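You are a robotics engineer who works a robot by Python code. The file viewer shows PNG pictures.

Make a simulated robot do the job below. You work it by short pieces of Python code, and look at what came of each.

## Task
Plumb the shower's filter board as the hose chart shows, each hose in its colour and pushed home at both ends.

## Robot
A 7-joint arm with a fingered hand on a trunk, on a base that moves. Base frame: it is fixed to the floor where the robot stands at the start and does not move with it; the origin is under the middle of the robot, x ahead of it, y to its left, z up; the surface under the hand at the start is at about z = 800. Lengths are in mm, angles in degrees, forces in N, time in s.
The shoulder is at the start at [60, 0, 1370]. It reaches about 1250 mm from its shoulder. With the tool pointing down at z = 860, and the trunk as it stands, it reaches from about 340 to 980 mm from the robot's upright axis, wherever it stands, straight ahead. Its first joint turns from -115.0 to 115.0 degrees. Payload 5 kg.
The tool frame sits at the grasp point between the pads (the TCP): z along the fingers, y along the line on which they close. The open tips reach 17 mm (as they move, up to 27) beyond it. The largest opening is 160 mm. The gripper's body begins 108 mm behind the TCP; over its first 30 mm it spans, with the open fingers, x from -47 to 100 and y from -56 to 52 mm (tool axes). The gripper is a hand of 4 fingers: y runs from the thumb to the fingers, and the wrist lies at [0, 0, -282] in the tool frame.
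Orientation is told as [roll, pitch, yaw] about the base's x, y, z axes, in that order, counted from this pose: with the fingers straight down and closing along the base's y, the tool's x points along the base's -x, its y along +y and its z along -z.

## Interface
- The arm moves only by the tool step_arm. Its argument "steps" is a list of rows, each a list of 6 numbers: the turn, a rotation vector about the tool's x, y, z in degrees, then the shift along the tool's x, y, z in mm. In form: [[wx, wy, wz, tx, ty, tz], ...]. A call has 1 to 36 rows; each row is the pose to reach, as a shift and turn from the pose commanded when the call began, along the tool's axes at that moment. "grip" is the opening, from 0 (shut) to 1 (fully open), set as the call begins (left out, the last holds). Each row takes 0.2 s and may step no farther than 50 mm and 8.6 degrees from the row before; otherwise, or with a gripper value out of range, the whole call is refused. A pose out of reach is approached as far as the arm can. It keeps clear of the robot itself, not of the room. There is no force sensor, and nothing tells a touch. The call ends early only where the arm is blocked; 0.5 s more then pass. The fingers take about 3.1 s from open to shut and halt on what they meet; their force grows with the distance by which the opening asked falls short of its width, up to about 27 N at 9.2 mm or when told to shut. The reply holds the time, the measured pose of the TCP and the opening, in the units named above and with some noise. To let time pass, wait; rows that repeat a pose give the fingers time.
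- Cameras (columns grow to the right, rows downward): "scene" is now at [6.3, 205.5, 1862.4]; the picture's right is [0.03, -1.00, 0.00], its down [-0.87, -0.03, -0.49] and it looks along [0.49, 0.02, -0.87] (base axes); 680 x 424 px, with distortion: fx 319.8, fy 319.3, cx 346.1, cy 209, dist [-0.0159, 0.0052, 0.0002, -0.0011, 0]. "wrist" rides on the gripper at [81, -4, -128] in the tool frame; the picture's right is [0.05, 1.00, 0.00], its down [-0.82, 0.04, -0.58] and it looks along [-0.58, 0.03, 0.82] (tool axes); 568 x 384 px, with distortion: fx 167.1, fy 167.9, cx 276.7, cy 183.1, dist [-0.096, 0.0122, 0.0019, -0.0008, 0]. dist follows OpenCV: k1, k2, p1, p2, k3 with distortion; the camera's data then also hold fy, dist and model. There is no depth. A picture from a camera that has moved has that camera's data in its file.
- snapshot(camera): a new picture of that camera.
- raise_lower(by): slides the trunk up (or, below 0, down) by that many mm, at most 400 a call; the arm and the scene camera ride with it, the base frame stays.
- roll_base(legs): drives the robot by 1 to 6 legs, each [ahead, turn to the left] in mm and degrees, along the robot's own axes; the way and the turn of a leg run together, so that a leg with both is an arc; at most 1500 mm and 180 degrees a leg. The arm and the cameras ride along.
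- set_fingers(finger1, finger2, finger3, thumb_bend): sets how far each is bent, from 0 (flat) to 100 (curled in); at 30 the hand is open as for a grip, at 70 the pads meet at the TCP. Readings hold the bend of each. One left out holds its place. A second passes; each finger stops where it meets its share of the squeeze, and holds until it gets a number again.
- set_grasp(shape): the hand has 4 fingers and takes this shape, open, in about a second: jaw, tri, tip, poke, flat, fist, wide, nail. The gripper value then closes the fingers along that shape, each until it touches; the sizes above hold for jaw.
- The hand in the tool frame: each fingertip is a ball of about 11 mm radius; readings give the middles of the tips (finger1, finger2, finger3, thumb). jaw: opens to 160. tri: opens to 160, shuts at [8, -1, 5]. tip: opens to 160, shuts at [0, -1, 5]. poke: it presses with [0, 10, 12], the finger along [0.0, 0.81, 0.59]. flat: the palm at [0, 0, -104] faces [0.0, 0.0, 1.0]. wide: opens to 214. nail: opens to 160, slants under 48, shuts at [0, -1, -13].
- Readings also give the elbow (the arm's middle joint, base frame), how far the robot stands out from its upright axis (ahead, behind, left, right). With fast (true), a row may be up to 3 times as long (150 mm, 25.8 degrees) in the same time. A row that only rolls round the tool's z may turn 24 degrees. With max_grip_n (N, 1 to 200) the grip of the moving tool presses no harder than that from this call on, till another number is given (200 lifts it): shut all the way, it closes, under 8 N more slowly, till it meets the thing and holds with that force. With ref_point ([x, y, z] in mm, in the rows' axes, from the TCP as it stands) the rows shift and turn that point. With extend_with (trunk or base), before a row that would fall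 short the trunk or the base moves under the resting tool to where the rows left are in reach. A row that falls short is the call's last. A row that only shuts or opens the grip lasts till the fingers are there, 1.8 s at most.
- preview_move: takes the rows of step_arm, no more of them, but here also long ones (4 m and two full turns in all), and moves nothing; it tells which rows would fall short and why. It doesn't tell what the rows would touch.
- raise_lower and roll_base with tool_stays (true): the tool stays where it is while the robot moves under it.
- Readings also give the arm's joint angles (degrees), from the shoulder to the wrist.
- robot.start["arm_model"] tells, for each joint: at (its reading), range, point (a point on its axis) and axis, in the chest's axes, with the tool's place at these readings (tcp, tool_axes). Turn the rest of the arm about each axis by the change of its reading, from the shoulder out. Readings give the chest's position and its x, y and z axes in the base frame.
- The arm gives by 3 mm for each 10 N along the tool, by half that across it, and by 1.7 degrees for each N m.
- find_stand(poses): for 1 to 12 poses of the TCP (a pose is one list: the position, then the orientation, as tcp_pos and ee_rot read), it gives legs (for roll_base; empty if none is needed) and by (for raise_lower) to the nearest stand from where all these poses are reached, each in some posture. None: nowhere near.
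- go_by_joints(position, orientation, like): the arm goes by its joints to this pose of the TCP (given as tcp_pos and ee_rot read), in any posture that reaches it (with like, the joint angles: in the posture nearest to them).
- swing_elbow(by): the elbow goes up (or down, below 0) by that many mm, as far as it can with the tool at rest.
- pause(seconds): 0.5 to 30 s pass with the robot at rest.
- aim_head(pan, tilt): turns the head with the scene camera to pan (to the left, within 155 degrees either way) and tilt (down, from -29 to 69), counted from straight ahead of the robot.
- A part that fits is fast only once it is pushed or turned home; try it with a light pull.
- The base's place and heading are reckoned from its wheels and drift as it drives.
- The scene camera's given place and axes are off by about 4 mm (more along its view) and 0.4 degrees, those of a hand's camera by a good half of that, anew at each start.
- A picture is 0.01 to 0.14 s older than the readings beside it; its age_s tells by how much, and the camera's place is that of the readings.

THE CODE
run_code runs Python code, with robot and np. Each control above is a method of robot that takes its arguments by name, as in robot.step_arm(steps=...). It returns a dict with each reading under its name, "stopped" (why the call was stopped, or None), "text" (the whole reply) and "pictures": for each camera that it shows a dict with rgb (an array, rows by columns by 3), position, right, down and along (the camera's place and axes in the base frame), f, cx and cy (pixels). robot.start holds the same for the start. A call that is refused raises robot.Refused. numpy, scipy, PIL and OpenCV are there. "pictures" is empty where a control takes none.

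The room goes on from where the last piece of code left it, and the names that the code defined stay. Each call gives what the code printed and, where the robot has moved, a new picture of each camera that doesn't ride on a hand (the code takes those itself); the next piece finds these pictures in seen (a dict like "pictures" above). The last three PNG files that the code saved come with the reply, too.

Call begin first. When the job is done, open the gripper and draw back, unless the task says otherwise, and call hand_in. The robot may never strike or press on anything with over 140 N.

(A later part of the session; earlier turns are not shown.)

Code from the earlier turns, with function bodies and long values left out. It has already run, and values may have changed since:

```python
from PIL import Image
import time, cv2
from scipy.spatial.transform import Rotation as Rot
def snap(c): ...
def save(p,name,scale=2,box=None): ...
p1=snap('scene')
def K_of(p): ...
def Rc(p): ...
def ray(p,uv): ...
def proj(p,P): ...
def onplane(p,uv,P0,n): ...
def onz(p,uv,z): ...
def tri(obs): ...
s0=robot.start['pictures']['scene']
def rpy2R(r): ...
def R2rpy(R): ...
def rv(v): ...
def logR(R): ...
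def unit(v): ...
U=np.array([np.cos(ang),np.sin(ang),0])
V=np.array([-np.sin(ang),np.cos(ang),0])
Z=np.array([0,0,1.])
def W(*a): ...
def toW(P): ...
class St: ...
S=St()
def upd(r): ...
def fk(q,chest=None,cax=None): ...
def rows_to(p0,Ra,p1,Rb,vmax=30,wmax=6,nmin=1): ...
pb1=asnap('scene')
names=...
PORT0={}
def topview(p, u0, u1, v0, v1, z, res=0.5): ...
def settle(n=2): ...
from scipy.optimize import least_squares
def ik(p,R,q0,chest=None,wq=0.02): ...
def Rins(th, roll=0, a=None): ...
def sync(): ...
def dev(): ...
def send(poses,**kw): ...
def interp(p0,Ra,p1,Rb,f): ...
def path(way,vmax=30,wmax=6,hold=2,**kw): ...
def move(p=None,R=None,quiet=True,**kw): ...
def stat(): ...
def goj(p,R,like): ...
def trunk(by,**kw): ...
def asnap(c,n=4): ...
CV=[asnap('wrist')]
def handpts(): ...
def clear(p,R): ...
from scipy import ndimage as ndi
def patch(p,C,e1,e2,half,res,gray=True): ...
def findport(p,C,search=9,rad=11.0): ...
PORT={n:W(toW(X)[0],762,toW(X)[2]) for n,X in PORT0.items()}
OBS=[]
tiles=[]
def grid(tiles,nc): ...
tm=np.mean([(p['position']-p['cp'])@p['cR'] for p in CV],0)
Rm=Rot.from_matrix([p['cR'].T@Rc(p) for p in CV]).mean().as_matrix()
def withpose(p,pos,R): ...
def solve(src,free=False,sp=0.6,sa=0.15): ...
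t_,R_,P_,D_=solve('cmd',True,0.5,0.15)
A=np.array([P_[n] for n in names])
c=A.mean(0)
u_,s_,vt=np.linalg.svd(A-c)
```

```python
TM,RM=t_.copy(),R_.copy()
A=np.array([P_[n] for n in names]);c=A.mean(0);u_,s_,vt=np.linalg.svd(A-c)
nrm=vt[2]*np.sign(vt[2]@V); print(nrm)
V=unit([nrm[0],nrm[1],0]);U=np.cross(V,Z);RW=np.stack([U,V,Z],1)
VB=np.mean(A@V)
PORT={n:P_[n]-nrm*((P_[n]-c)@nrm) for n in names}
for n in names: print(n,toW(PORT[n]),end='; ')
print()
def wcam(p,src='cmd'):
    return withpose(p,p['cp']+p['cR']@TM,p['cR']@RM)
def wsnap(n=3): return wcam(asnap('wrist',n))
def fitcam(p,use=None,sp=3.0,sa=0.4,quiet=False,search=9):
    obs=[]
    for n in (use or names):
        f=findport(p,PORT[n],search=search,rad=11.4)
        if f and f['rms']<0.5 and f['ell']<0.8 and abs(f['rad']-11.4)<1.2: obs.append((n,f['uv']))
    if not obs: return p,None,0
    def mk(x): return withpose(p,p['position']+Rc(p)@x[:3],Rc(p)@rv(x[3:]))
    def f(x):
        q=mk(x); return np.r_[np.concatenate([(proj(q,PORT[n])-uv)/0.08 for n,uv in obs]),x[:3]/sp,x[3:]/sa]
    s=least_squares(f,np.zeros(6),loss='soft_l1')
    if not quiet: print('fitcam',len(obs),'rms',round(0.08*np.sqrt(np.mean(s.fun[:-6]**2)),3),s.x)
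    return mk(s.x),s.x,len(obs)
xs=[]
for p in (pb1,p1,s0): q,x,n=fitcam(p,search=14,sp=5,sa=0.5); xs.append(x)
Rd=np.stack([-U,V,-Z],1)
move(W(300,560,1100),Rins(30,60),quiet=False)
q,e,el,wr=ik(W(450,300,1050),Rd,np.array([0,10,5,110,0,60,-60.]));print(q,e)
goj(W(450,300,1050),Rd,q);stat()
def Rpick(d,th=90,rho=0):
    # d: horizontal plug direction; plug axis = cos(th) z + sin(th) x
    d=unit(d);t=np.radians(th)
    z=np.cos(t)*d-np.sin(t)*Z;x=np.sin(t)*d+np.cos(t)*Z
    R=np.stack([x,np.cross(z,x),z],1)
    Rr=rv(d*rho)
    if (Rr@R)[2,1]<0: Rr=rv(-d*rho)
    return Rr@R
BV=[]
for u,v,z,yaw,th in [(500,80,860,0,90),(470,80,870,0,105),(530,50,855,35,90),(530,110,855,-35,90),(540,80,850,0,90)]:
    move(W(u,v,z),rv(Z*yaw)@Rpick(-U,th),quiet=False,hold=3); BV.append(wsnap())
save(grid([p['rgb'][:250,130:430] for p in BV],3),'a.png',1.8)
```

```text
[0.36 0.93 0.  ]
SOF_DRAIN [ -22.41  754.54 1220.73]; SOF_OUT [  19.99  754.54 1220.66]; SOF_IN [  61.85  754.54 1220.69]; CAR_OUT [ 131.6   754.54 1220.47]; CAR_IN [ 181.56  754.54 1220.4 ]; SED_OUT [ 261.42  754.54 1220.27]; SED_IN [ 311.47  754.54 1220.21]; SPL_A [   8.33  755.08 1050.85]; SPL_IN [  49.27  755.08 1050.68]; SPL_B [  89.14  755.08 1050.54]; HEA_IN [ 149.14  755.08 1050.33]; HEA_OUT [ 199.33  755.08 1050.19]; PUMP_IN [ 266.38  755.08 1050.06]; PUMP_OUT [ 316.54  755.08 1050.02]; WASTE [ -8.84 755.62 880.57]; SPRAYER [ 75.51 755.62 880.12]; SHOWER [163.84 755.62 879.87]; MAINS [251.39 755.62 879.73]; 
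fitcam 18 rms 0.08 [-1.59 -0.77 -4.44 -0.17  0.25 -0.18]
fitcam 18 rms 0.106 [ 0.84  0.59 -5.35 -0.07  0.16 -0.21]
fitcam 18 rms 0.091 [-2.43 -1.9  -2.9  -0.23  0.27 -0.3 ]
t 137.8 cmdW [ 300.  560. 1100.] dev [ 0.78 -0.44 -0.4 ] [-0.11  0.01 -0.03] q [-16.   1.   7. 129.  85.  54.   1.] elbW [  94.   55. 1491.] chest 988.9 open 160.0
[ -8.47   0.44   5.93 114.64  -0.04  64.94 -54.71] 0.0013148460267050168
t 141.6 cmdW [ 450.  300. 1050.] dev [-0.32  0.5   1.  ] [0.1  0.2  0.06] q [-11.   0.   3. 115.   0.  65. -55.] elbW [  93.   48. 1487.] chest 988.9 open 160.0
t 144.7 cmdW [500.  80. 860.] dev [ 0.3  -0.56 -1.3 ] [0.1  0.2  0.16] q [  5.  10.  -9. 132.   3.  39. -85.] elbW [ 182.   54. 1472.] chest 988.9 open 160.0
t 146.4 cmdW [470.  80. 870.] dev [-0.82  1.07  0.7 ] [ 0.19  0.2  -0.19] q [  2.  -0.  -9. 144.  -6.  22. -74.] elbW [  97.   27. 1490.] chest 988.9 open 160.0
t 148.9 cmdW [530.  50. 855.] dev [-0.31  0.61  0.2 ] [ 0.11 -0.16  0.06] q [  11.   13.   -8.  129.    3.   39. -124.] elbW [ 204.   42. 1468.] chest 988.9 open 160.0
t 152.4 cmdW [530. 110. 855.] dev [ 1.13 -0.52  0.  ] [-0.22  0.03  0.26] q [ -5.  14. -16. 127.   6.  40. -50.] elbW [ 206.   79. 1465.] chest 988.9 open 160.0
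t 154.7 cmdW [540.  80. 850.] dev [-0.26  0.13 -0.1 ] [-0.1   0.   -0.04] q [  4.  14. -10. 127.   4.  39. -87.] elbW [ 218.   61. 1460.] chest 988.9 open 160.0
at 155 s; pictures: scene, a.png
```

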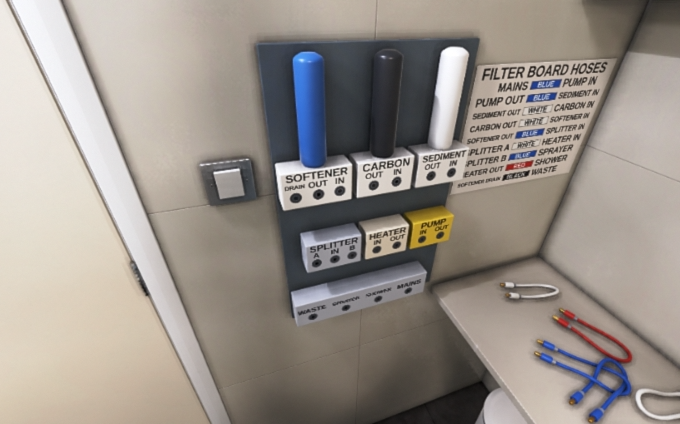

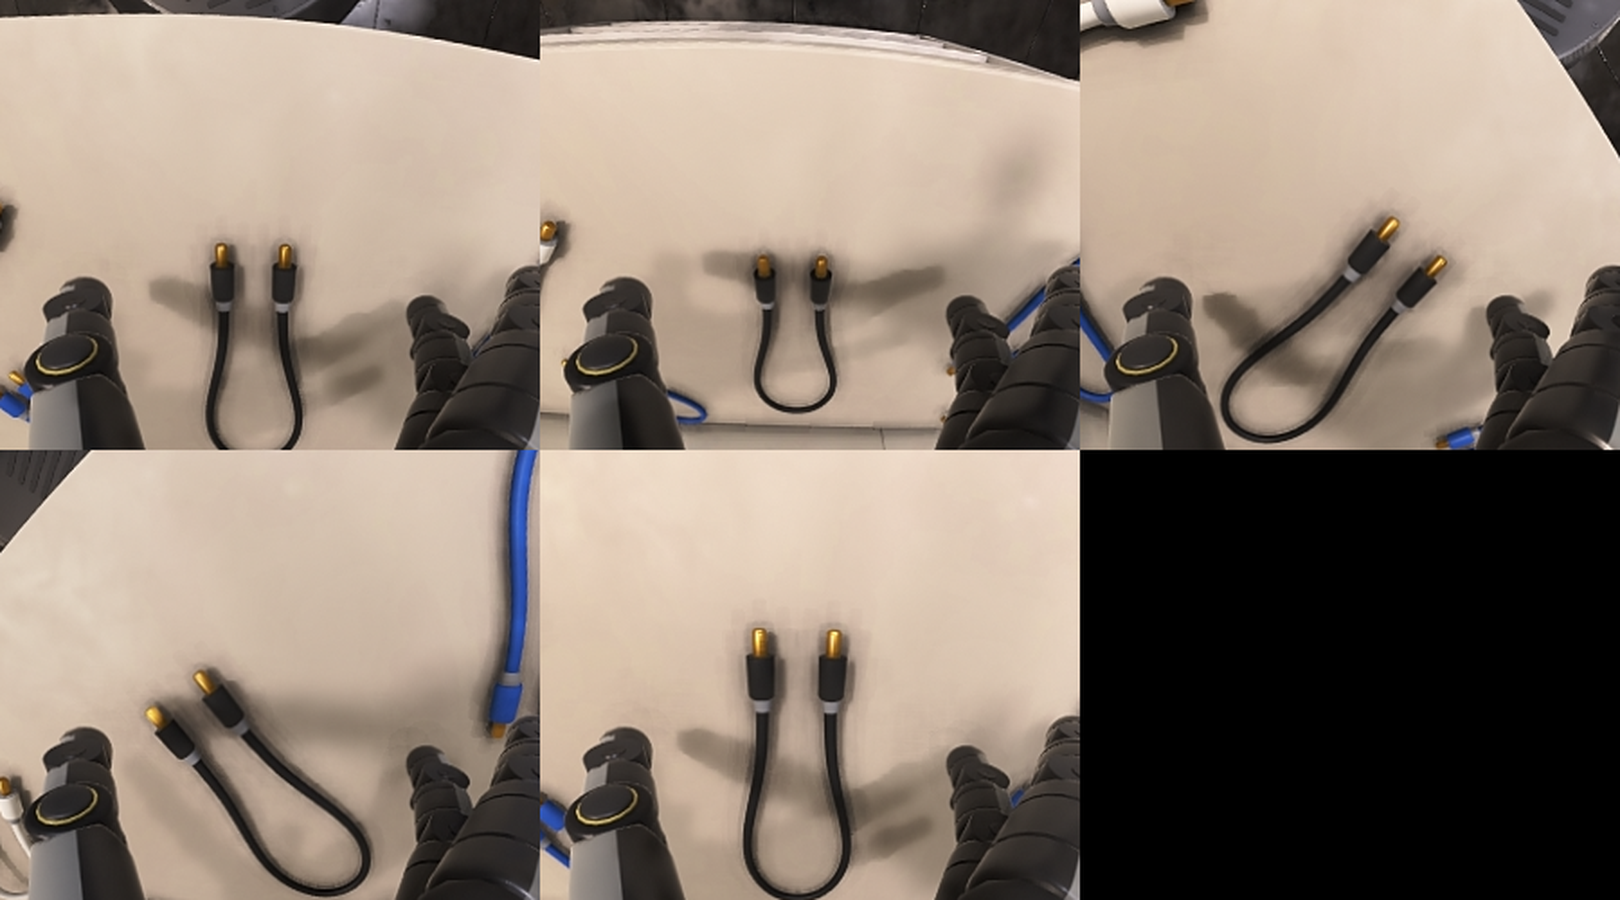

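```python
GEO=dict(rs=7.0,Ls=24.,rt=3.8,Lt=16.,rc=5.0,Lc=8.,rr=3.0)
def perp(a):
    e1=unit(np.cross(a,[0.13,0.21,0.97] if abs(a[2])<0.9 else [1,0.1,0]));return e1,np.cross(a,e1)
def contour(C,F,a,G):
    # returns pts, tangents-outward normals(3D), part ids ; fixed count
    d=(C-F)-((C-F)@a)*a;D=np.linalg.norm(d);dh=d/D;b=np.cross(a,dh)
    P=[];T=[];N=[];I=[]
    def side(r,s0,s1,n,pid):
        k=min(r/D,0.99)
        for sg in(1,-1):
            nn=k*dh+sg*np.sqrt(1-k*k)*b
            for s in np.linspace(s0,s1,n): P.append(F+s*a+r*nn);T.append(a);N.append(nn);I.append(pid)
    def rim(r,s,out,pid,angs):
        for t in angs:
            nn=np.cos(t)*dh+np.sin(t)*b
            P.append(F+s*a+r*nn);T.append(np.cross(a,nn));N.append(out*a+0.3*nn);I.append(pid)
    side(G['rt'],2,G['Lt']-G['rr']-0.5,7,0); side(G['rs'],-G['Ls']+2,-2,9,1); side(G['rc'],-G['Ls']-G['Lc']+1.5,-G['Ls']-2,3,2)
    ca=(C-F)@a
    near=np.radians(np.linspace(-60,60,7)); far=np.pi+near
    fr=ca>0
    rim(G['rs'],0,1,3,(np.radians([-75,-62,-50,-25,25,50,62,75])+(np.pi if fr else 0)))
    rim(G['rs'],-G['Ls'],-1,4,near if ca>-G['Ls'] else np.pi+np.radians([-80,-70,-60,0,60,70,80]))
    rim(G['rc'],-G['Ls']-G['Lc'],-1,5,near[1:-1])
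    rim(G['rt'],0,-1,6,near[1:-1])
    # rounded tip: outline of a torus (core radius rt-rr) seen from C
    c0=F+(G['Lt']-G['rr'])*a;v=unit(c0-C);ap=a-(a@v)*v;ap=ap/max(np.linalg.norm(ap),1e-6);bp=np.cross(v,ap)
    for t in np.radians(np.linspace(-70,70,9)):
        nn=np.cos(t)*ap+np.sin(t)*bp;rad=nn-(nn@a)*a;rad=rad/max(np.linalg.norm(rad),0.3)
        P.append(c0+(G['rt']-G['rr'])*rad+G['rr']*nn);T.append(np.cross(v,nn));N.append(nn);I.append(7)
    return np.array(P),np.array(T),np.array(N),np.array(I)
def hidden(C,P,I,F,a,G,occ):
    ts=np.linspace(0.8,45,45); d=C-P; d/=np.linalg.norm(d,axis=1)[:,None]
    Q=P[:,None]+d[:,None]*ts[None,:,None]-F
    s=Q@a;r=np.linalg.norm(Q-s[...,None]*a,axis=2)
    h=((s<-0.1)&(s>-G['Ls']+0.1)&(r<G['rs']-0.15))|((s>0)&(s<G['Lt']-1.5)&(r<G['rt']-0.3))|((s<-G['Ls'])&(s>-G['Ls']-G['Lc'])&(r<G['rc']-0.2))|((s<-G['Ls']-G['Lc'])&(s>-60)&(r<3.8))
    h=h.any(1)
    for c,rad in occ:
        w=c-P;t=np.clip((w*d).sum(1),0,None); h|=np.linalg.norm(w-t[:,None]*d,axis=1)<rad
    return h
def occl(p,margin=1.5):
    if 'tips' not in p: return []
    o=[]
    for k,sg in((1,1),(3,-1)):
        t=np.array(p['tips'][k]);t[0]=0
        if abs(t[1])<45:
            for s in (0,10,20,30): o.append((p['cp']+p['cR']@(t+s*np.array([0,sg*0.75,-0.66])),11+margin+s*0.08))
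        else: o.append((p['cp']+p['cR']@t,12+margin))
    return o
def feat(rgb,col,part):
    x=rgb.astype(np.float32)
    if part in(0,6,7): return np.stack([x[...,2]*-1.0+0.45*x[...,0]+0.25*x[...,1]],-1)
    return x
def edges(p,F,a,G,col,w,useocc=True):
    C=p['position'];P,T,N,I=contour(C,F,a,G)
    vis=~hidden(C,P,I,F,a,G,occl(p) if useocc else [])
    u=proj(p,P);t=proj(p,P+0.2*T)-u;t/=np.linalg.norm(t,axis=1)[:,None]+1e-9
    n=np.c_[-t[:,1],t[:,0]];n*=np.sign(((proj(p,P+0.2*N)-u)*n).sum(1))[:,None]
    ts=np.arange(-w-1.2,w+1.21,0.1);X=(u[:,None]+n[:,None]*ts[None,:,None]).astype(np.float32)
    H,Wd=p['rgb'].shape[:2]
    vis&=(u[:,0]>4)&(u[:,0]<Wd-5)&(u[:,1]>4)&(u[:,1]<H-5)&(((P-C)@p['along'])>20)
    pr=cv2.remap(p['rgb'].astype(np.float32),X[...,0],X[...,1],cv2.INTER_CUBIC)
    out=np.zeros(len(P));wt=np.zeros(len(P))
    for i in np.where(vis)[0]:
        c=pr[i]
        if I[i] in(0,6,7): f=(-c[:,2]+0.5*c[:,0]+0.25*c[:,1])[:,None];pol=True
        elif I[i] in(1,3,4) and col=='blue': f=(c[:,2]*0.6-c[:,0])[:,None];pol=True
        elif I[i] in(1,3,4) and col=='red': f=(c[:,0]*0.6-0.5*c[:,1]-0.5*c[:,2])[:,None];pol=True
        elif I[i] in(1,3,4) and col=='black': f=-c.mean(1)[:,None];pol=True
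        else: f=c/1.7;pol=False
        g=ndi.gaussian_filter1d(f,4,axis=0,order=1)*-10
        g=np.clip(g[:,0],0,None) if pol else np.linalg.norm(g,axis=1)
        sc=g*np.exp(-0.5*(ts/w)**2);sc[np.abs(ts)>w]=0
        k=sc.argmax()
        while 0<k<len(ts)-1 and max(g[k-1],g[k+1])>g[k]: k+=1 if g[k+1]>g[k-1] else -1
        if abs(ts[k])>w+0.2 or g[k]<5: continue
        sl=slice(max(k-7,0),k+8);gg=np.clip(g[sl]-0.5*g[k],0,None)
        out[i]=(gg*ts[sl]).sum()/gg.sum();wt[i]=min(1,g[k]/25)*(0.5 if I[i] in(2,5) else 1)
    return u+n*out[:,None],n,wt,I
def fitplug(views,F,a,col,ws=(3,2,1.5,1,1),geo=False,prior=(10,20),G=None,quiet=False,useocc=True,extra=None):
    G=dict(G or GEO);F=np.array(F,float);a=unit(a);F0,a0=F.copy(),a.copy();keys=list(G)
    for w in ws:
        E=[edges(p,F,a,G,col,w*(1 if p['f']<200 else 0.8),useocc) for p in views]
        e1,e2=perp(a)
        def un(x):
            g=dict(G)
            if geo:
                for k,v in zip(keys,x[5:]): g[k]+=v
            return F+x[:3],unit(a+np.radians(x[3])*e1+np.radians(x[4])*e2),g
        def f(x):
            FF,aa,g=un(x);o=[]
            for p,(e,n,wt,I) in zip(views,E):
                o.append(((proj(p,contour(p['position'],FF,aa,g)[0])-e)*n).sum(1)*wt/(0.25*max(w,1)))
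            o+=[(FF-F0)/prior[0],np.degrees(aa-a0)/prior[1],x[5:]/2]
            if extra: o.append(extra(FF,aa))
            return np.concatenate(o)
        s=least_squares(f,np.zeros(5+(len(keys) if geo else 0)),loss='cauchy',diff_step=None,max_nfev=12)
        F,a,G=un(s.x)
    k=0;info=[]
    for p,(e,n,wt,I) in zip(views,E):
        r=s.fun[k:k+len(wt)][wt>0]*0.25/wt[wt>0];k+=len(wt);info.append((len(r),round(float(np.median(np.abs(r))),2) if len(r) else None))
    cov=np.linalg.pinv(s.jac.T@s.jac)
    if not quiet: print('plug F',toW(F),'a',np.round(toW(a),3).tolist(),info,'sd',np.sqrt(np.diag(cov))[:5])
    return (F,a,G) if geo else (F,a)
def crop(p,X,mm=45,size=360,plugs=(),marks=(),G=None,gamma=None):
    u=proj(p,X);d=(X-p['position'])@p['along'];h=max(10,mm*p['f']/d);k=size/(2*h)
    M=np.array([[k,0,size/2-k*u[0]],[0,k,size/2-k*u[1]]])
    src=p['rgb']
    if gamma: src=(255*(src/255.)**gamma).astype(np.uint8)
    im=cv2.warpAffine(src,M,(size,size),flags=cv2.INTER_CUBIC)
    for F,a in plugs:
        g=G or GEO;P,T,N,I=contour(p['position'],F,a,g);v=~hidden(p['position'],P,I,F,a,g,[])
        for q in proj(p,P[v]).reshape(-1,2): cv2.circle(im,tuple(np.round((M@np.r_[q,1])*8).astype(int)),8,(0,255,0),-1,cv2.LINE_AA,3)
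    for m in marks:
        q=M@np.r_[proj(p,m),1];cv2.drawMarker(im,tuple(np.round(q).astype(int)),(255,0,255),cv2.MARKER_CROSS,10,1)
    return im
def show(tiles,nc=None,name='a.png'): Image.fromarray(grid(tiles,nc or len(tiles))).save(name)
X,e=tri([(BV[0],(130+221/1.8,248/1.8)),(BV[2],(130+(1394-1080)/1.8,221/1.8)),(BV[3],(130+152/1.8,(711-450)/1.8)),(BV[1],(130+(764-540)/1.8,260/1.8))]);print(toW(X),e)
t0=time.time()
F1,a1,G1=fitplug(BV,X+13*U,-U,'black',geo=True,ws=(3,2,1.5,1,1,1));print(G1,time.time()-t0)
F2,a2,G2=fitplug(BV,X+11*U+40*V,-U,'black',geo=True,ws=(3,2,1.5,1,1,1));print(G2)
show([crop(p,(F1+F2)/2+8*U,42,400,[(F1,a1),(F2,a2)],G=G1) for p in BV[:4]])
```

```text
[485.92  54.12 807.13] [array([ 0.5, -0.6]), array([-0.5,  0.9]), array([-0.7,  0.6]), array([ 0.2, -0.5])]
plug F [497.63  53.9  806.82] a [-1.0, -0.018, -0.001] [(67, 0.47), (64, 0.51), (69, 0.1), (66, 0.3), (70, 0.31)] sd [0.11 0.06 0.12 0.26 0.54]
{'rs': np.float64(7.758244157052026), 'Ls': np.float64(23.475299862100126), 'rt': np.float64(3.638105799507346), 'Lt': np.float64(13.974173868939724), 'rc': np.float64(5.241671815525556), 'Lc': np.float64(8.327522724616356), 'rr': np.float64(1.6632252263988463)} 7.645962476730347
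plug F [496.43  94.6  806.62] a [-0.999, -0.047, 0.015] [(67, 0.42), (62, 0.56), (69, 0.1), (66, 0.25), (68, 0.28)] sd [0.1  0.05 0.14 0.3  0.51]
{'rs': np.float64(7.817023149436753), 'Ls': np.float64(23.447822617167695), 'rt': np.float64(3.5952995728471286), 'Lt': np.float64(14.2580158311779), 'rc': np.float64(5.559559052575873), 'Lc': np.float64(8.2529770979946), 'rr': np.float64(1.7782351273609296)}
at 155 s; pictures: a.png
```

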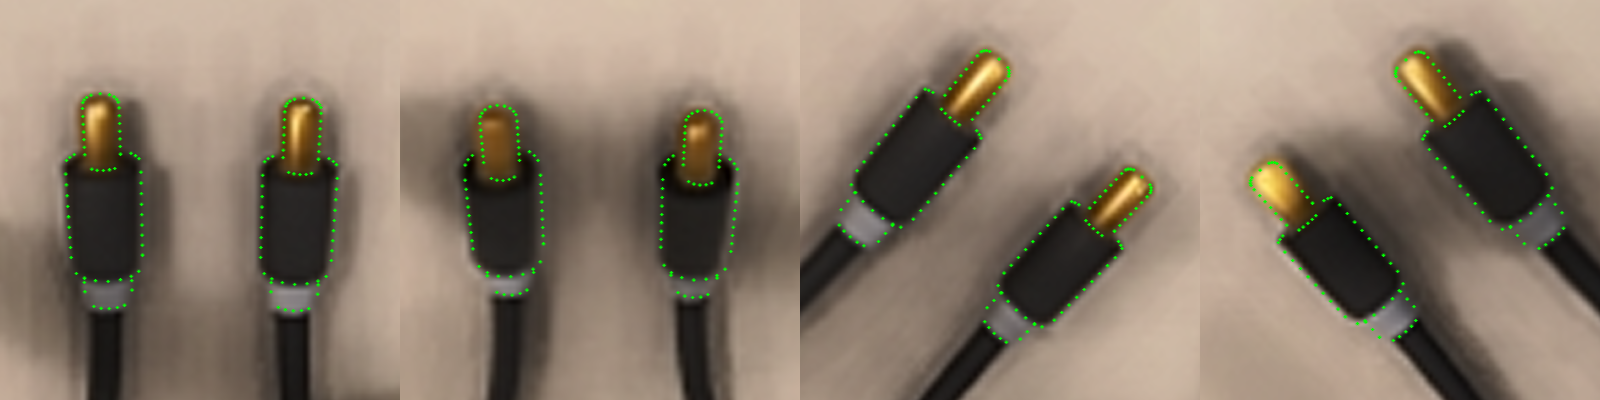

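```python
GEO=dict(rs=7.7,Ls=23.5,rt=3.7,Lt=14.2,rc=5.3,Lc=8.3,rr=1.8)
SX=np.array([-1.06,-0.4,-4.3,-0.16,0.22,-0.22])
def ssnap(n=3,fit=False,use=None):
    p=asnap('scene',n); p=withpose(p,p['position']+Rc(p)@SX[:3],Rc(p)@rv(SX[3:]))
    if fit: p=fitcam(p,use=use,sp=1.2,sa=0.15,search=6)[0]
    return p
def grip(mm,n=3,**kw):
    ok=send([(S.cp,S.cR)]*n,grip=float(np.clip(mm/160,0,1)),**kw); return ok
def look(X):
    p=snap('scene');d=X-p['position'];h=S.r['robot x, y, heading'][2]
    pan=np.degrees(np.arctan2(d[1],d[0]))-h;tilt=np.degrees(np.arctan2(-d[2],np.hypot(d[0],d[1])))
    upd(robot.aim_head(pan=float(pan),tilt=float(np.clip(tilt,-29,69))))
ZT=799.3
PC=np.array([0,-0.9,4.7])
look(W(520,150,830))
R=Rpick([a2[0],a2[1],0],90); c=F2-14*a2; c[2]=ZT+11+1.5
tp=c-R@PC
move(tp+Z*35,R); grip(24,6); print(S.tips,S.open)
w=wsnap();t1=crop(w,c,70,400,[(F2,a2)],[c])
move(tp,R,vmax=10,quiet=False); print(S.tips,S.open)
w=wsnap();t2=crop(w,c,70,400,[(F2,a2)],[c])
grip(0,5); print(S.tips,S.open,S.r['bend']);stat()
w=wsnap();t3=crop(w,c,70,400,[(F2,a2)],[c])
move(tp+Z*60,R,vmax=8,quiet=False); print(S.tips,S.open)
w=wsnap();t4=crop(w,c+Z*60,70,400,[(F2+Z*60,a2)],[c+Z*60])
show([t1,t2,t3,t4])
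s=ssnap();show([crop(s,c+Z*40,200,600),crop(w,c+Z*60,200,600)],name='b.png')
```

```text
[[ 29.9 123.7 -15. ]
 [ -0.2  21.9   5.4]
 [-29.9 122.3 -11.7]
 [ -0.4 -24.5   4.4]] 24.8
t 163.6 cmdW [510.38  96.16 816.5 ] dev [ 0.07 -0.66  2.1 ] [-0.29 -0.11 -0.05] q [  3.  15.  -9. 132.   4.  33. -87.] elbW [ 222.   66. 1460.] chest 989.0 open 24.9
[[ 29.9 123.7 -15. ]
 [ -0.2  21.9   5.4]
 [-29.9 122.3 -11.7]
 [ -0.4 -24.5   4.4]] 24.9
[[ 30.6  94.    3.9]
 [  0.2  13.2   4.7]
 [-30.1  96.1   3.9]
 [  0.1 -16.9   3.5]] 11.2 [27.0, 69.0, 26.0, 67.0]
t 166.1 cmdW [510.38  96.16 816.5 ] dev [ 0.33 -0.77  1.6 ] [-0.2  -0.11 -0.05] q [  3.  15.  -9. 132.   4.  33. -87.] elbW [ 222.   66. 1460.] chest 988.9 open 11.2
t 168.7 cmdW [510.38  96.16 876.5 ] dev [-0.49  1.38  0.5 ] [-0.1  -0.   -0.05] q [  3.   9.  -9. 129.   2.  41. -85.] elbW [ 179.   51. 1473.] chest 988.9 open 11.3
[[ 30.6  94.    3.9]
 [  0.2  13.2   4.7]
 [-29.8  94.3   4.8]
 [  0.2 -15.7   2.7]] 11.3
at 169 s; pictures: scene, a.png, b.png
```

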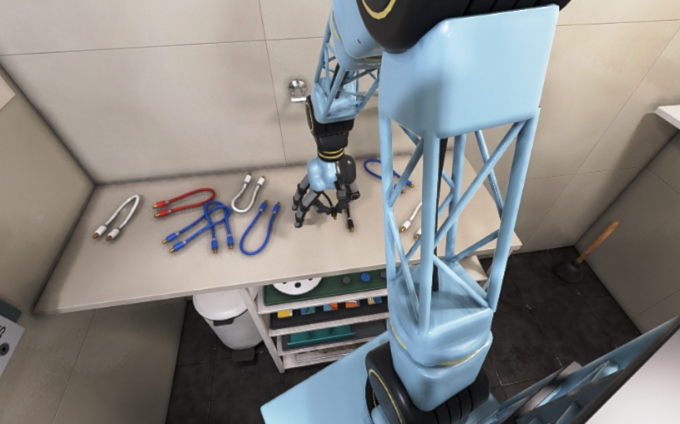

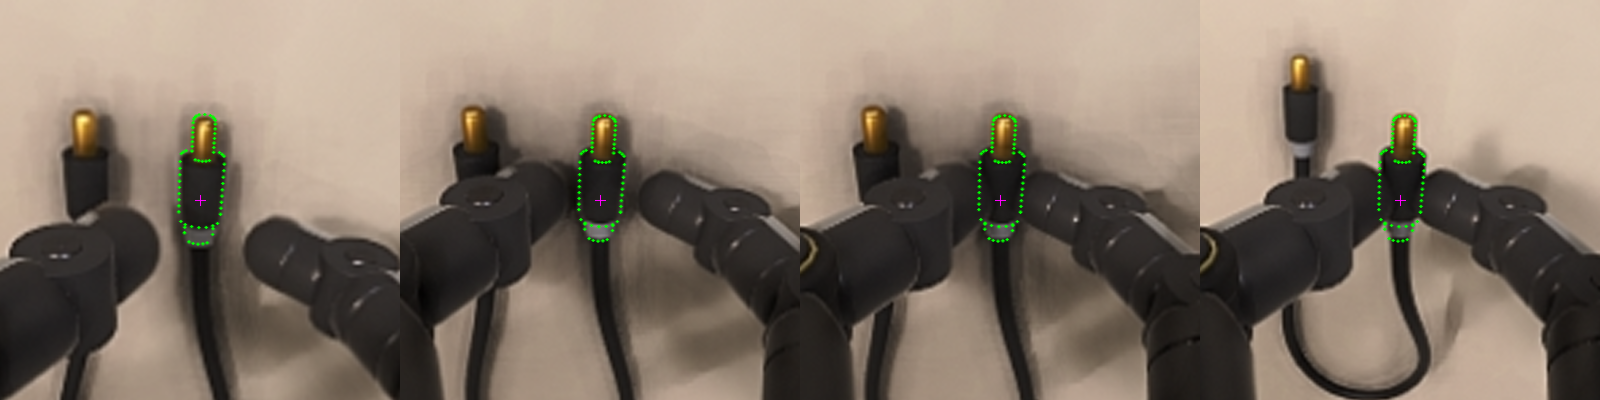

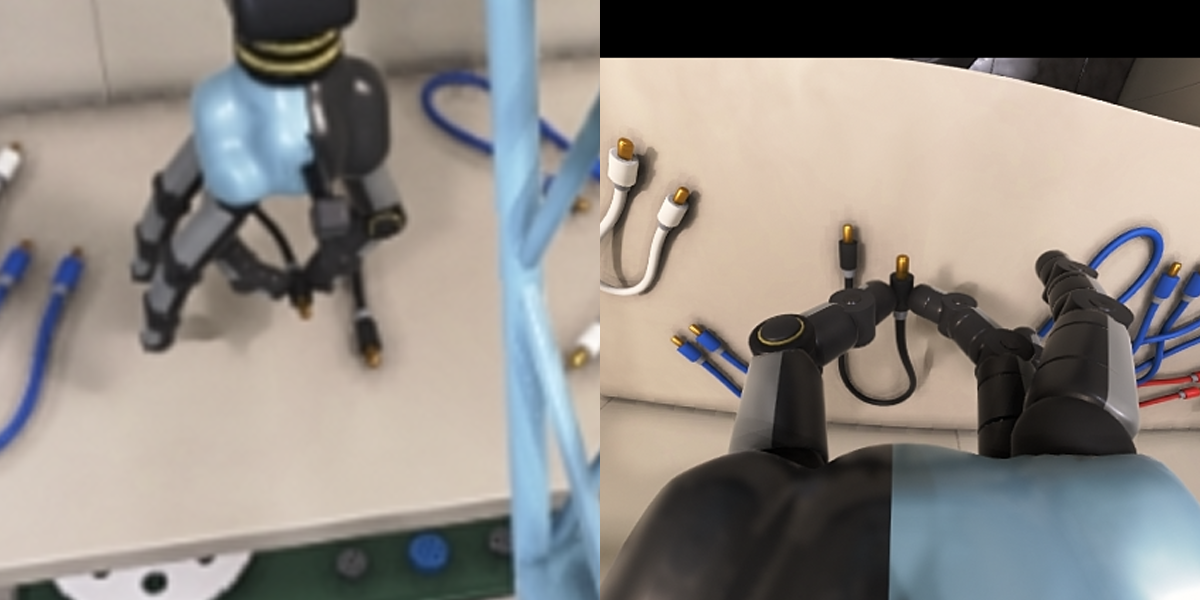

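```python
r=upd(robot.set_fingers(finger1=0,finger3=0));print(r['bend'],r['fingertips'],r['opening'],r['shape'])
r=upd(robot.pause(seconds=2));print(r['bend'],r['fingertips'],r['opening'])
T=[]
for h in (60,130,220):
    move(tp+Z*h+W(-20,0,0)*(h>60),R,vmax=10,hold=6)
    w=wsnap();s=ssnap();T+=[crop(s,S.cp+W(50,0,-60),220,500),crop(w,S.cp,200,500)]
print(S.tips,S.open)
show(T[0::2]+T[1::2],3)
```

```text
[4.0, 69.0, 0.0, 67.0] [[29.8, 123.6, -12.8], [0.2, 13.2, 4.7], [-29.7, 125.7, -16.4], [0.2, -15.7, 2.7]] 127.8 fingers
[4.0, 69.0, 0.0, 67.0] [[29.8, 123.6, -12.8], [0.2, 13.2, 4.7], [-29.6, 127.0, -15.8], [0.2, -15.7, 2.7]] 127.9
[[ 30.3 126.7 -16.6]
 [ -0.6   4.8   1.1]
 [-29.6 127.  -15.8]
 [  0.4 -12.2   1.1]] 127.8
at 181 s; pictures: scene, a.png
```

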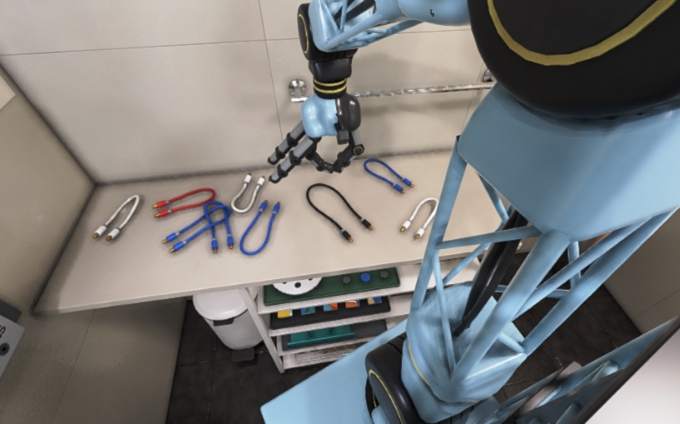

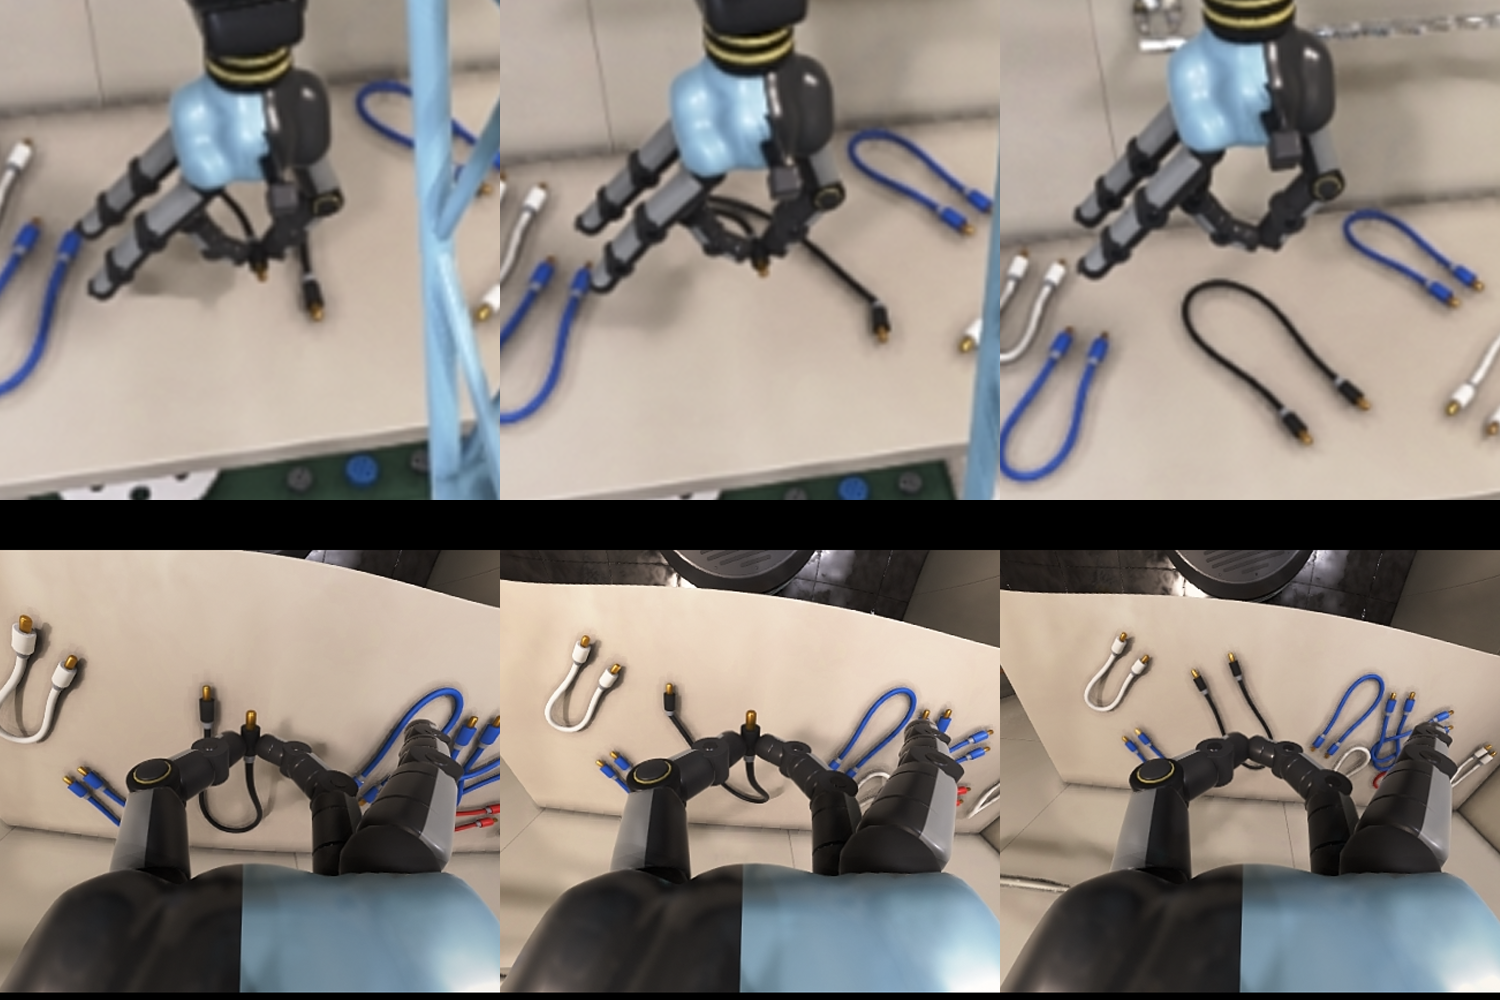

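```python
def tp_(): return ' '.join(str(t.round(1).tolist()) for t in S.tips)+' open %.1f bend %s'%(S.open,S.r['bend'])
upd(robot.set_grasp(shape='tip'))
T=[]
for g in (24,12,6,0):
    grip(g,8); print('tip',g,tp_())
    if g in (12,0): w=wsnap();T.append(crop(w,S.cp,70,400,marks=[S.cp+S.cR@S.tips[1],S.cp+S.cR@S.tips[3]],gamma=0.6))
upd(robot.pause(seconds=2)); print(tp_())
upd(robot.set_grasp(shape='nail'))
for g in (40,24,12,0):
    grip(g,8); print('nail',g,tp_())
    if g in (24,12): w=wsnap();T.append(crop(w,S.cp,70,400,marks=[S.cp+S.cR@S.tips[1],S.cp+S.cR@S.tips[3]],gamma=0.6))
upd(robot.pause(seconds=2)); print(tp_())
show(T)
```

```text
tip 24 [30.1, 124.3, -14.8] [-0.2, 22.7, 6.0] [-30.1, 123.7, -14.9] [-0.2, -24.8, 4.0] open 24.9 bend [2.0, 64.0, 2.0, 64.0]
tip 12 [30.4, 124.4, -15.7] [-0.6, 16.7, 6.0] [-30.1, 123.4, -13.6] [0.0, -17.0, 4.0] open 12.7 bend [1.0, 67.0, 1.0, 67.0]
tip 6 [30.4, 124.4, -15.7] [0.4, 14.5, 6.8] [-30.2, 123.0, -13.8] [-0.6, -14.8, 3.3] open 6.2 bend [1.0, 68.0, 2.0, 68.0]
tip 0 [30.7, 94.7, 5.0] [-0.6, 5.8, 6.2] [-29.7, 95.4, 5.3] [-0.2, -10.6, 3.0] open 0.0 bend [27.0, 71.0, 27.0, 71.0]
[30.7, 94.7, 5.0] [-0.6, 5.8, 6.2] [-29.8, 94.1, 4.8] [-0.2, -10.6, 3.0] open 0.0 bend [27.0, 71.0, 27.0, 71.0]
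nail 40 [30.0, 123.3, -13.6] [0.1, 31.1, -11.6] [-30.7, 121.9, -12.9] [0.2, -32.8, -14.1] open 39.7 bend [2.0, 64.0, 2.0, 50.0]
nail 24 [29.0, 122.6, -13.0] [0.5, 22.1, -12.3] [-30.3, 125.2, -14.5] [-0.4, -25.7, -14.1] open 23.7 bend [2.0, 70.0, 1.0, 55.0]
nail 12 [30.3, 122.3, -11.9] [-0.2, 16.2, -12.1] [-29.7, 124.0, -13.8] [-0.8, -17.3, -13.7] open 11.5 bend [3.0, 72.0, 1.0, 58.0]
nail 0 [30.0, 101.4, 1.7] [0.1, 6.5, -11.7] [-30.1, 105.1, 0.3] [0.0, -9.8, -14.5] open 0.1 bend [21.0, 76.0, 17.0, 86.0]
[29.3, 95.5, 4.6] [0.1, 6.5, -11.7] [-30.1, 105.1, 0.3] [0.0, -9.8, -14.5] open 0.1 bend [27.0, 76.0, 17.0, 86.0]
at 207 s; pictures: scene, a.png
```

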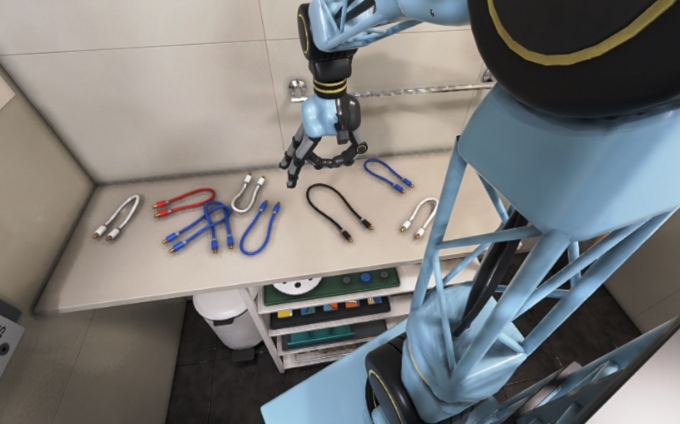

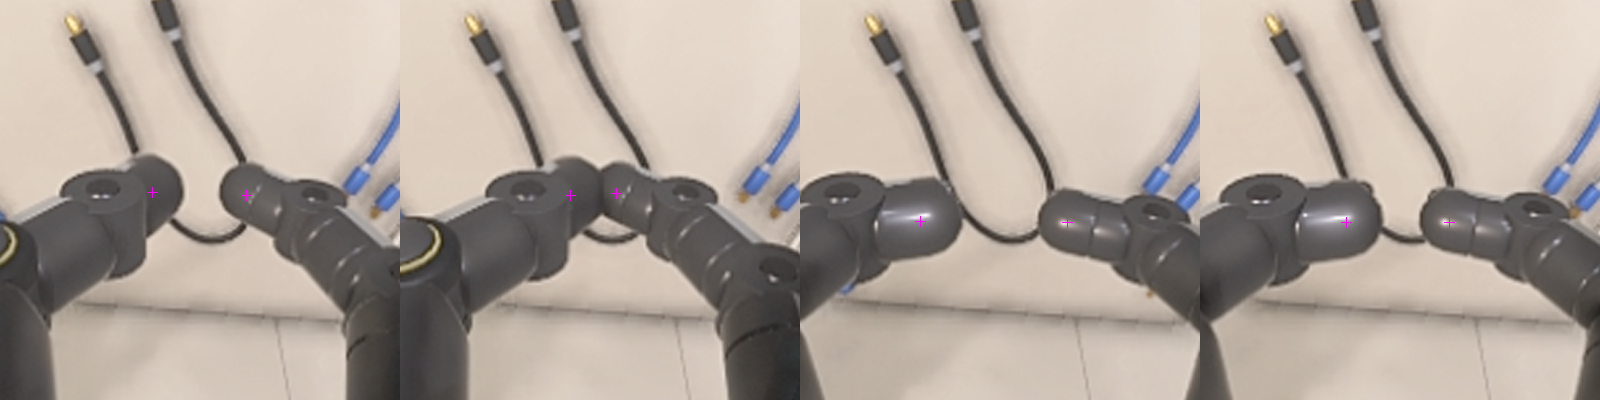

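```python
def brass(p,minpx=4):
    x=p['rgb'].astype(float);R_,G_,B_=x[...,0],x[...,1],x[...,2]
    m=((R_-B_)/(R_+B_+30)>0.36)&(G_>0.52*R_)&(G_<0.95*R_)&(R_>55)
    m=ndi.binary_closing(m,iterations=1)
    L,n=ndi.label(m);o=[]
    for i in range(1,n+1):
        yy,xx=np.nonzero(L==i)
        if minpx<=len(yy)<900: o.append((xx.mean(),yy.mean(),len(yy)))
    return o
def colscore(c,col):
    c=np.asarray(c,float);R_,G_,B_=c[...,0],c[...,1],c[...,2]
    if col=='blue': return np.clip((B_-R_)/(B_+R_+30)*2.5,0,1)
    if col=='red': return np.clip((R_-G_)/(R_+G_+30)*2.5-0.3,0,1)*(G_<B_*1.5+10)
    if col=='black': return np.clip((90-c.max(-1))/45,0,1)
    return np.clip((c.min(-1)-150)/70,0,1)*np.clip(1.6-(R_-B_)/25,0,1)
def samp(p,P):
    u=proj(p,P).reshape(-1,2).astype(np.float32)
    return cv2.remap(p['rgb'],u[:,:1].copy(),u[:,1:].copy(),cv2.INTER_LINEAR)[:,0]
def tableplugs(p,col,z=807,near=None,rad=120):
    out=[]
    for x,y,n in brass(p,10):
        X=onz(p,(x,y),z)
        if near is not None and np.linalg.norm((X-near)[:2])>rad: continue
        best=(0,None)
        for t in np.radians(np.arange(0,360,4)):
            d=np.array([np.cos(t),np.sin(t),0]);e=np.cross(Z,d)
            P=[X-d*s+e*w for s in(10,14,18,22,26) for w in(-5,0,5)]+[X-d*s for s in(45,52)]
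            sc=colscore(samp(p,P),col).mean()
            if sc>best[0]: best=(sc,d)
        if best[0]>0.6: out.append((X-7*best[1],best[1],best[0]))
    return out
ZP=806.8
def flat(F,a): return np.array([(F[2]-ZP)/0.3,np.degrees(a[2])/1.5])
upd(robot.set_grasp(shape='tip'));grip(60,6)
move(W(510,70,880),Rpick(-U),quiet=False)
w=wsnap();L=[fitplug([w],F,a,'black',extra=flat) for F,a,sc in tableplugs(w,'black',near=W(500,50,807))]
show([crop(w,L[0][0],110,500,L)])
```

```text
t 213.6 cmdW [510.  70. 880.] dev [ 0.91  0.42 -0.1 ] [0.1  0.2  0.16] q [  5.   9. -10. 130.   2.  42. -87.] elbW [ 174.   46. 1476.] chest 988.9 open 59.8
plug F [459.02  62.2  806.81] a [-0.914, -0.406, 0.002] [(69, 0.11)] sd [0.1  0.07 0.29 0.34 1.13]
plug F [490.86  -1.34 806.85] a [-0.872, -0.489, -0.007] [(68, 0.11)] sd [0.11 0.14 0.3  0.44 1.38]
at 214 s; pictures: scene, a.png
```

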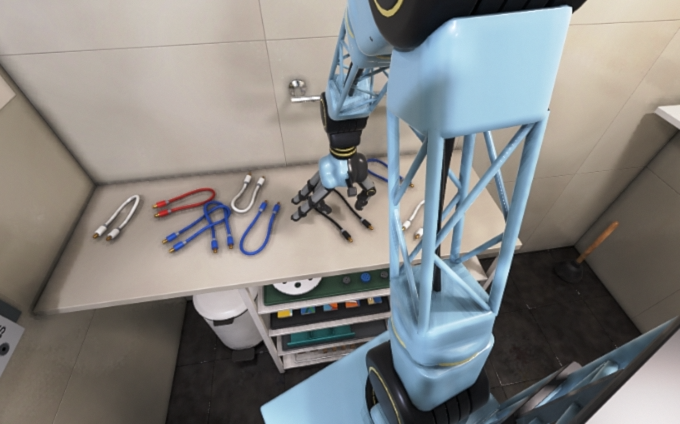

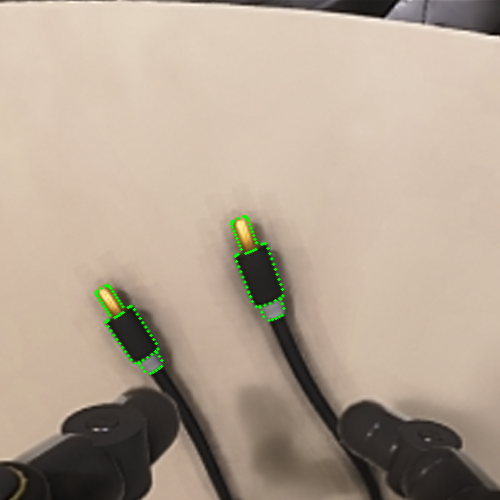

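```python
F,a=L[0]
R=Rpick([a[0],a[1],0],90); c=F-13*a
def tcp_for(c,R,z): 
    t=c-R@PC; t[2]=z; return t
move(tcp_for(c,R,845),R); grip(24,8)
for z in (820,817,815.5,814,812.5,811):
    move(tcp_for(c,R,z),R,vmax=8,hold=3); w=wsnap(2)
    Fi,ai=fitplug([w],F,a,'black',ws=(2,1,1),extra=lambda F_,a_: np.r_[(F_-F)@U/0.2,np.degrees(a_-a)/0.5],quiet=True)
    print(z,'dev',toW(dev()[0]),'cam dev',toW(snap('wrist')['position']-w['position'])[2].round(1),'plug shift',toW(Fi-F),S.tips[1],S.tips[3])
T=[crop(w,c,45,400,[(F,a)],gamma=0.7)]
```

```text
820 dev [-0.1   0.51 -0.5 ] cam dev -3.1 plug shift [ 1.03 -0.36 -0.68] [ 0.1 22.1  5.7] [  0.  -24.4   5.4]
817 dev [-0.54  0.23  1.7 ] cam dev -1.5 plug shift [ 0.52 -0.03 -2.15] [ 0.1 22.1  5.7] [ -0.5 -24.1   4.4]
815.5 dev [-0.54  0.23  2.9 ] cam dev -0.4 plug shift [ 0.45 -0.11 -3.19] [ 0.1 22.1  5.7] [ -0.1 -24.5   4.3]
814 dev [-0.3 -0.1  4.9] cam dev 2.4 plug shift [ 0.2   0.35 -5.2 ] [ 0.1 22.1  5.7] [  0.4 -23.8   3.6]
812.5 dev [-0.37  0.08  6.1 ] cam dev 3.4 plug shift [ 0.27  0.1  -6.24] [ 0.1 22.1  5.7] [  0.4 -23.8   3.6]
811 dev [-0.26 -0.2   7.4 ] cam dev 3.6 plug shift [ 0.07  0.4  -7.2 ] [-0.4 23.6  6.2] [  0.4 -23.8   3.6]
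at 225 s; pictures: scene
```

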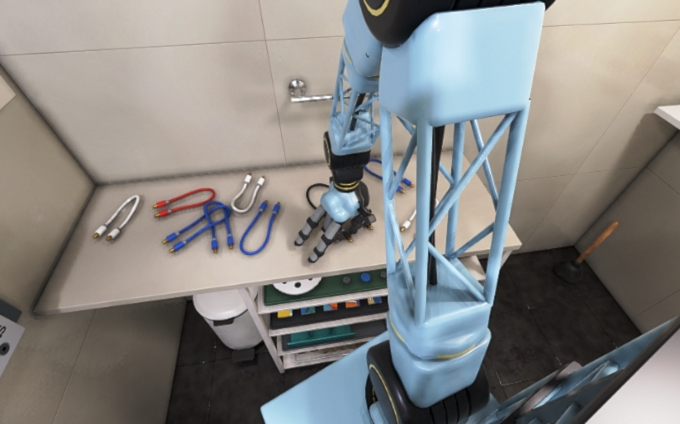

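```python
move(tcp_for(c,R,818),R,vmax=8,hold=3)
grip(4,6,max_grip_n=15);print(tp_())
def track(Ft,at,col,w=None):
    w=w or wsnap(2)
    Fi,ai=fitplug([w],S.cp+S.cR@Ft,S.cR@at,col,ws=(3,1.5,1,1),prior=(3,8),quiet=True)
    Ft,at=S.cR.T@(Fi-S.cp),S.cR.T@ai
    print('t',S.r['clock'],'F',Ft.round(1),'th %.1f skew %.1f'%(np.degrees(np.arctan2(at[0],at[2])),np.degrees(np.arcsin(at[1]))),'tip px',proj(w,Fi+14*ai).round(1),'rear px',proj(w,Fi-31*ai).round(1),'open',S.open)
    return Ft,at,crop(w,Fi-8*ai,42,300,[(Fi,ai)],gamma=0.7)
Ft,at=S.cR.T@(F-S.cp),S.cR.T@a
T=[]
Ft,at,t=track(Ft,at,'black');T.append(t)
move(tcp_for(c,R,845),R,vmax=6,hold=3)
for i in range(4):
    Ft,at,t=track(Ft,at,'black');T.append(t)
    upd(robot.pause(seconds=8))
print(tp_())
show(T)
```

```text
[30.3, 102.2, 1.5] [-0.7, 13.3, 5.7] [-30.0, 96.5, 2.5] [-0.1, -18.4, 4.4] open 9.5 bend [19.0, 69.0, 25.0, 67.0]
t 228.5 F [12.7 -1.1 12.4] th 91.1 skew -0.1 tip px [275.5 140.9] rear px [273.4 181.6] open 9.5
t 230.6 F [12.9 -1.  12.1] th 92.0 skew 0.1 tip px [275.6 140.9] rear px [273.4 181.4] open 9.2
t 238.6 F [12.9 -1.  12.1] th 92.1 skew -0.0 tip px [275.6 140.9] rear px [273.4 181.4] open 9.2
t 246.6 F [13.  -1.  11.8] th 92.3 skew 0.1 tip px [275.6 140.9] rear px [273.4 181.4] open 9.2
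t 254.6 F [13.  -1.  11.9] th 92.2 skew -0.0 tip px [275.6 140.9] rear px [273.5 181.4] open 9.2
[30.3, 102.2, 1.5] [-0.7, 13.3, 5.7] [-30.0, 95.4, 4.3] [0.4, -16.6, 4.2] open 9.2 bend [19.0, 69.0, 26.0, 67.0]
at 263 s; pictures: scene, a.png
```

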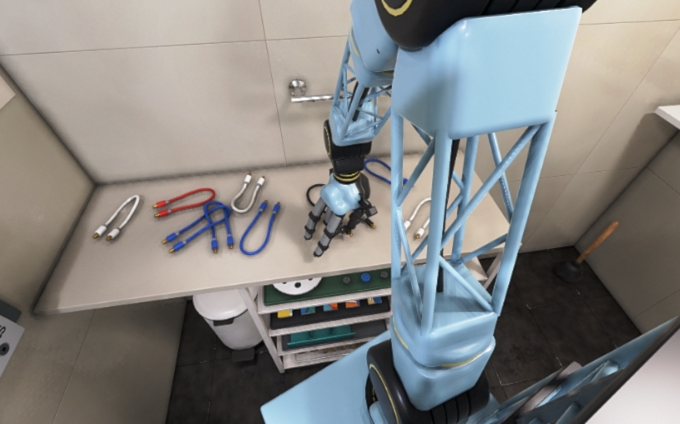

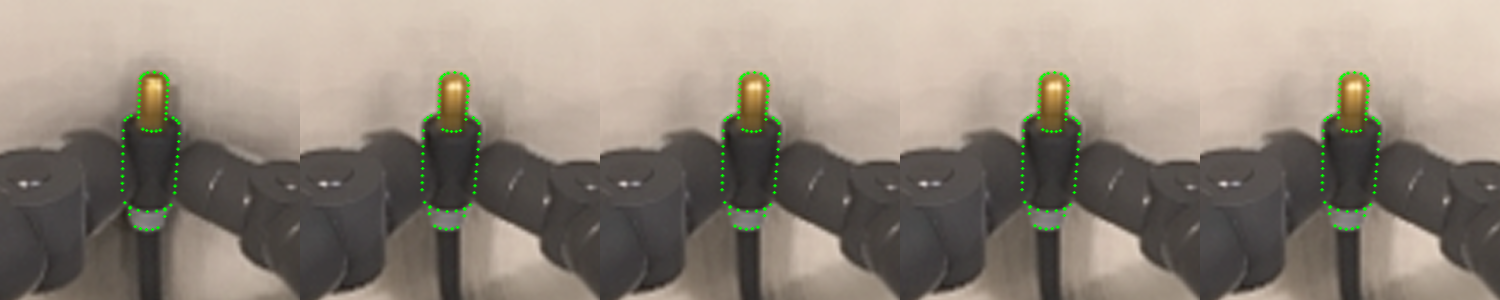

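```python
T=[];T2=[];F00=Ft.copy();a00=at.copy()
for z in (875,905,935,965,995,1025,1060):
    move(tcp_for(c,R,z),R,vmax=6,hold=3)
    Ft,at,t=track(Ft,at,'black');T.append(t)
    if z in (935,995,1060): T2.append(crop(ssnap(1),S.cp+W(50,0,-90),200,400))
    if np.linalg.norm(Ft-F00)>3 or np.degrees(np.arccos(at@a00))>15: break
print(tp_())
show(T[-5:]); show(T2 or [crop(ssnap(1),S.cp+W(50,0,-90),200,400)],name='b.png')
```

```text
t 264.7 F [13.  -1.  11.9] th 93.4 skew -0.1 tip px [275.5 141. ] rear px [273.5 180.9] open 9.1
t 266.8 F [13.4 -1.1 11.2] th 95.0 skew -0.1 tip px [275.5 141.1] rear px [273.4 180.5] open 9.0
t 268.9 F [13.6 -1.2 10.8] th 96.1 skew -0.1 tip px [275.4 141.1] rear px [273.4 180.2] open 9.0
t 271.0 F [13.8 -1.2 10.3] th 97.3 skew -0.2 tip px [275.4 141.3] rear px [273.4 179.9] open 9.1
t 273.1 F [14.3  3.6  9.7] th 97.9 skew -7.0 tip px [279.  141.4] rear px [281.5 179.8] open 3.1
[29.3, 123.3, -13.0] [-0.5, 12.4, 7.0] [-30.2, 125.5, -15.5] [0.7, -14.7, 3.8] open 3.1 bend [2.0, 69.0, 1.0, 69.0]
at 273 s; pictures: scene, a.png, b.png
```

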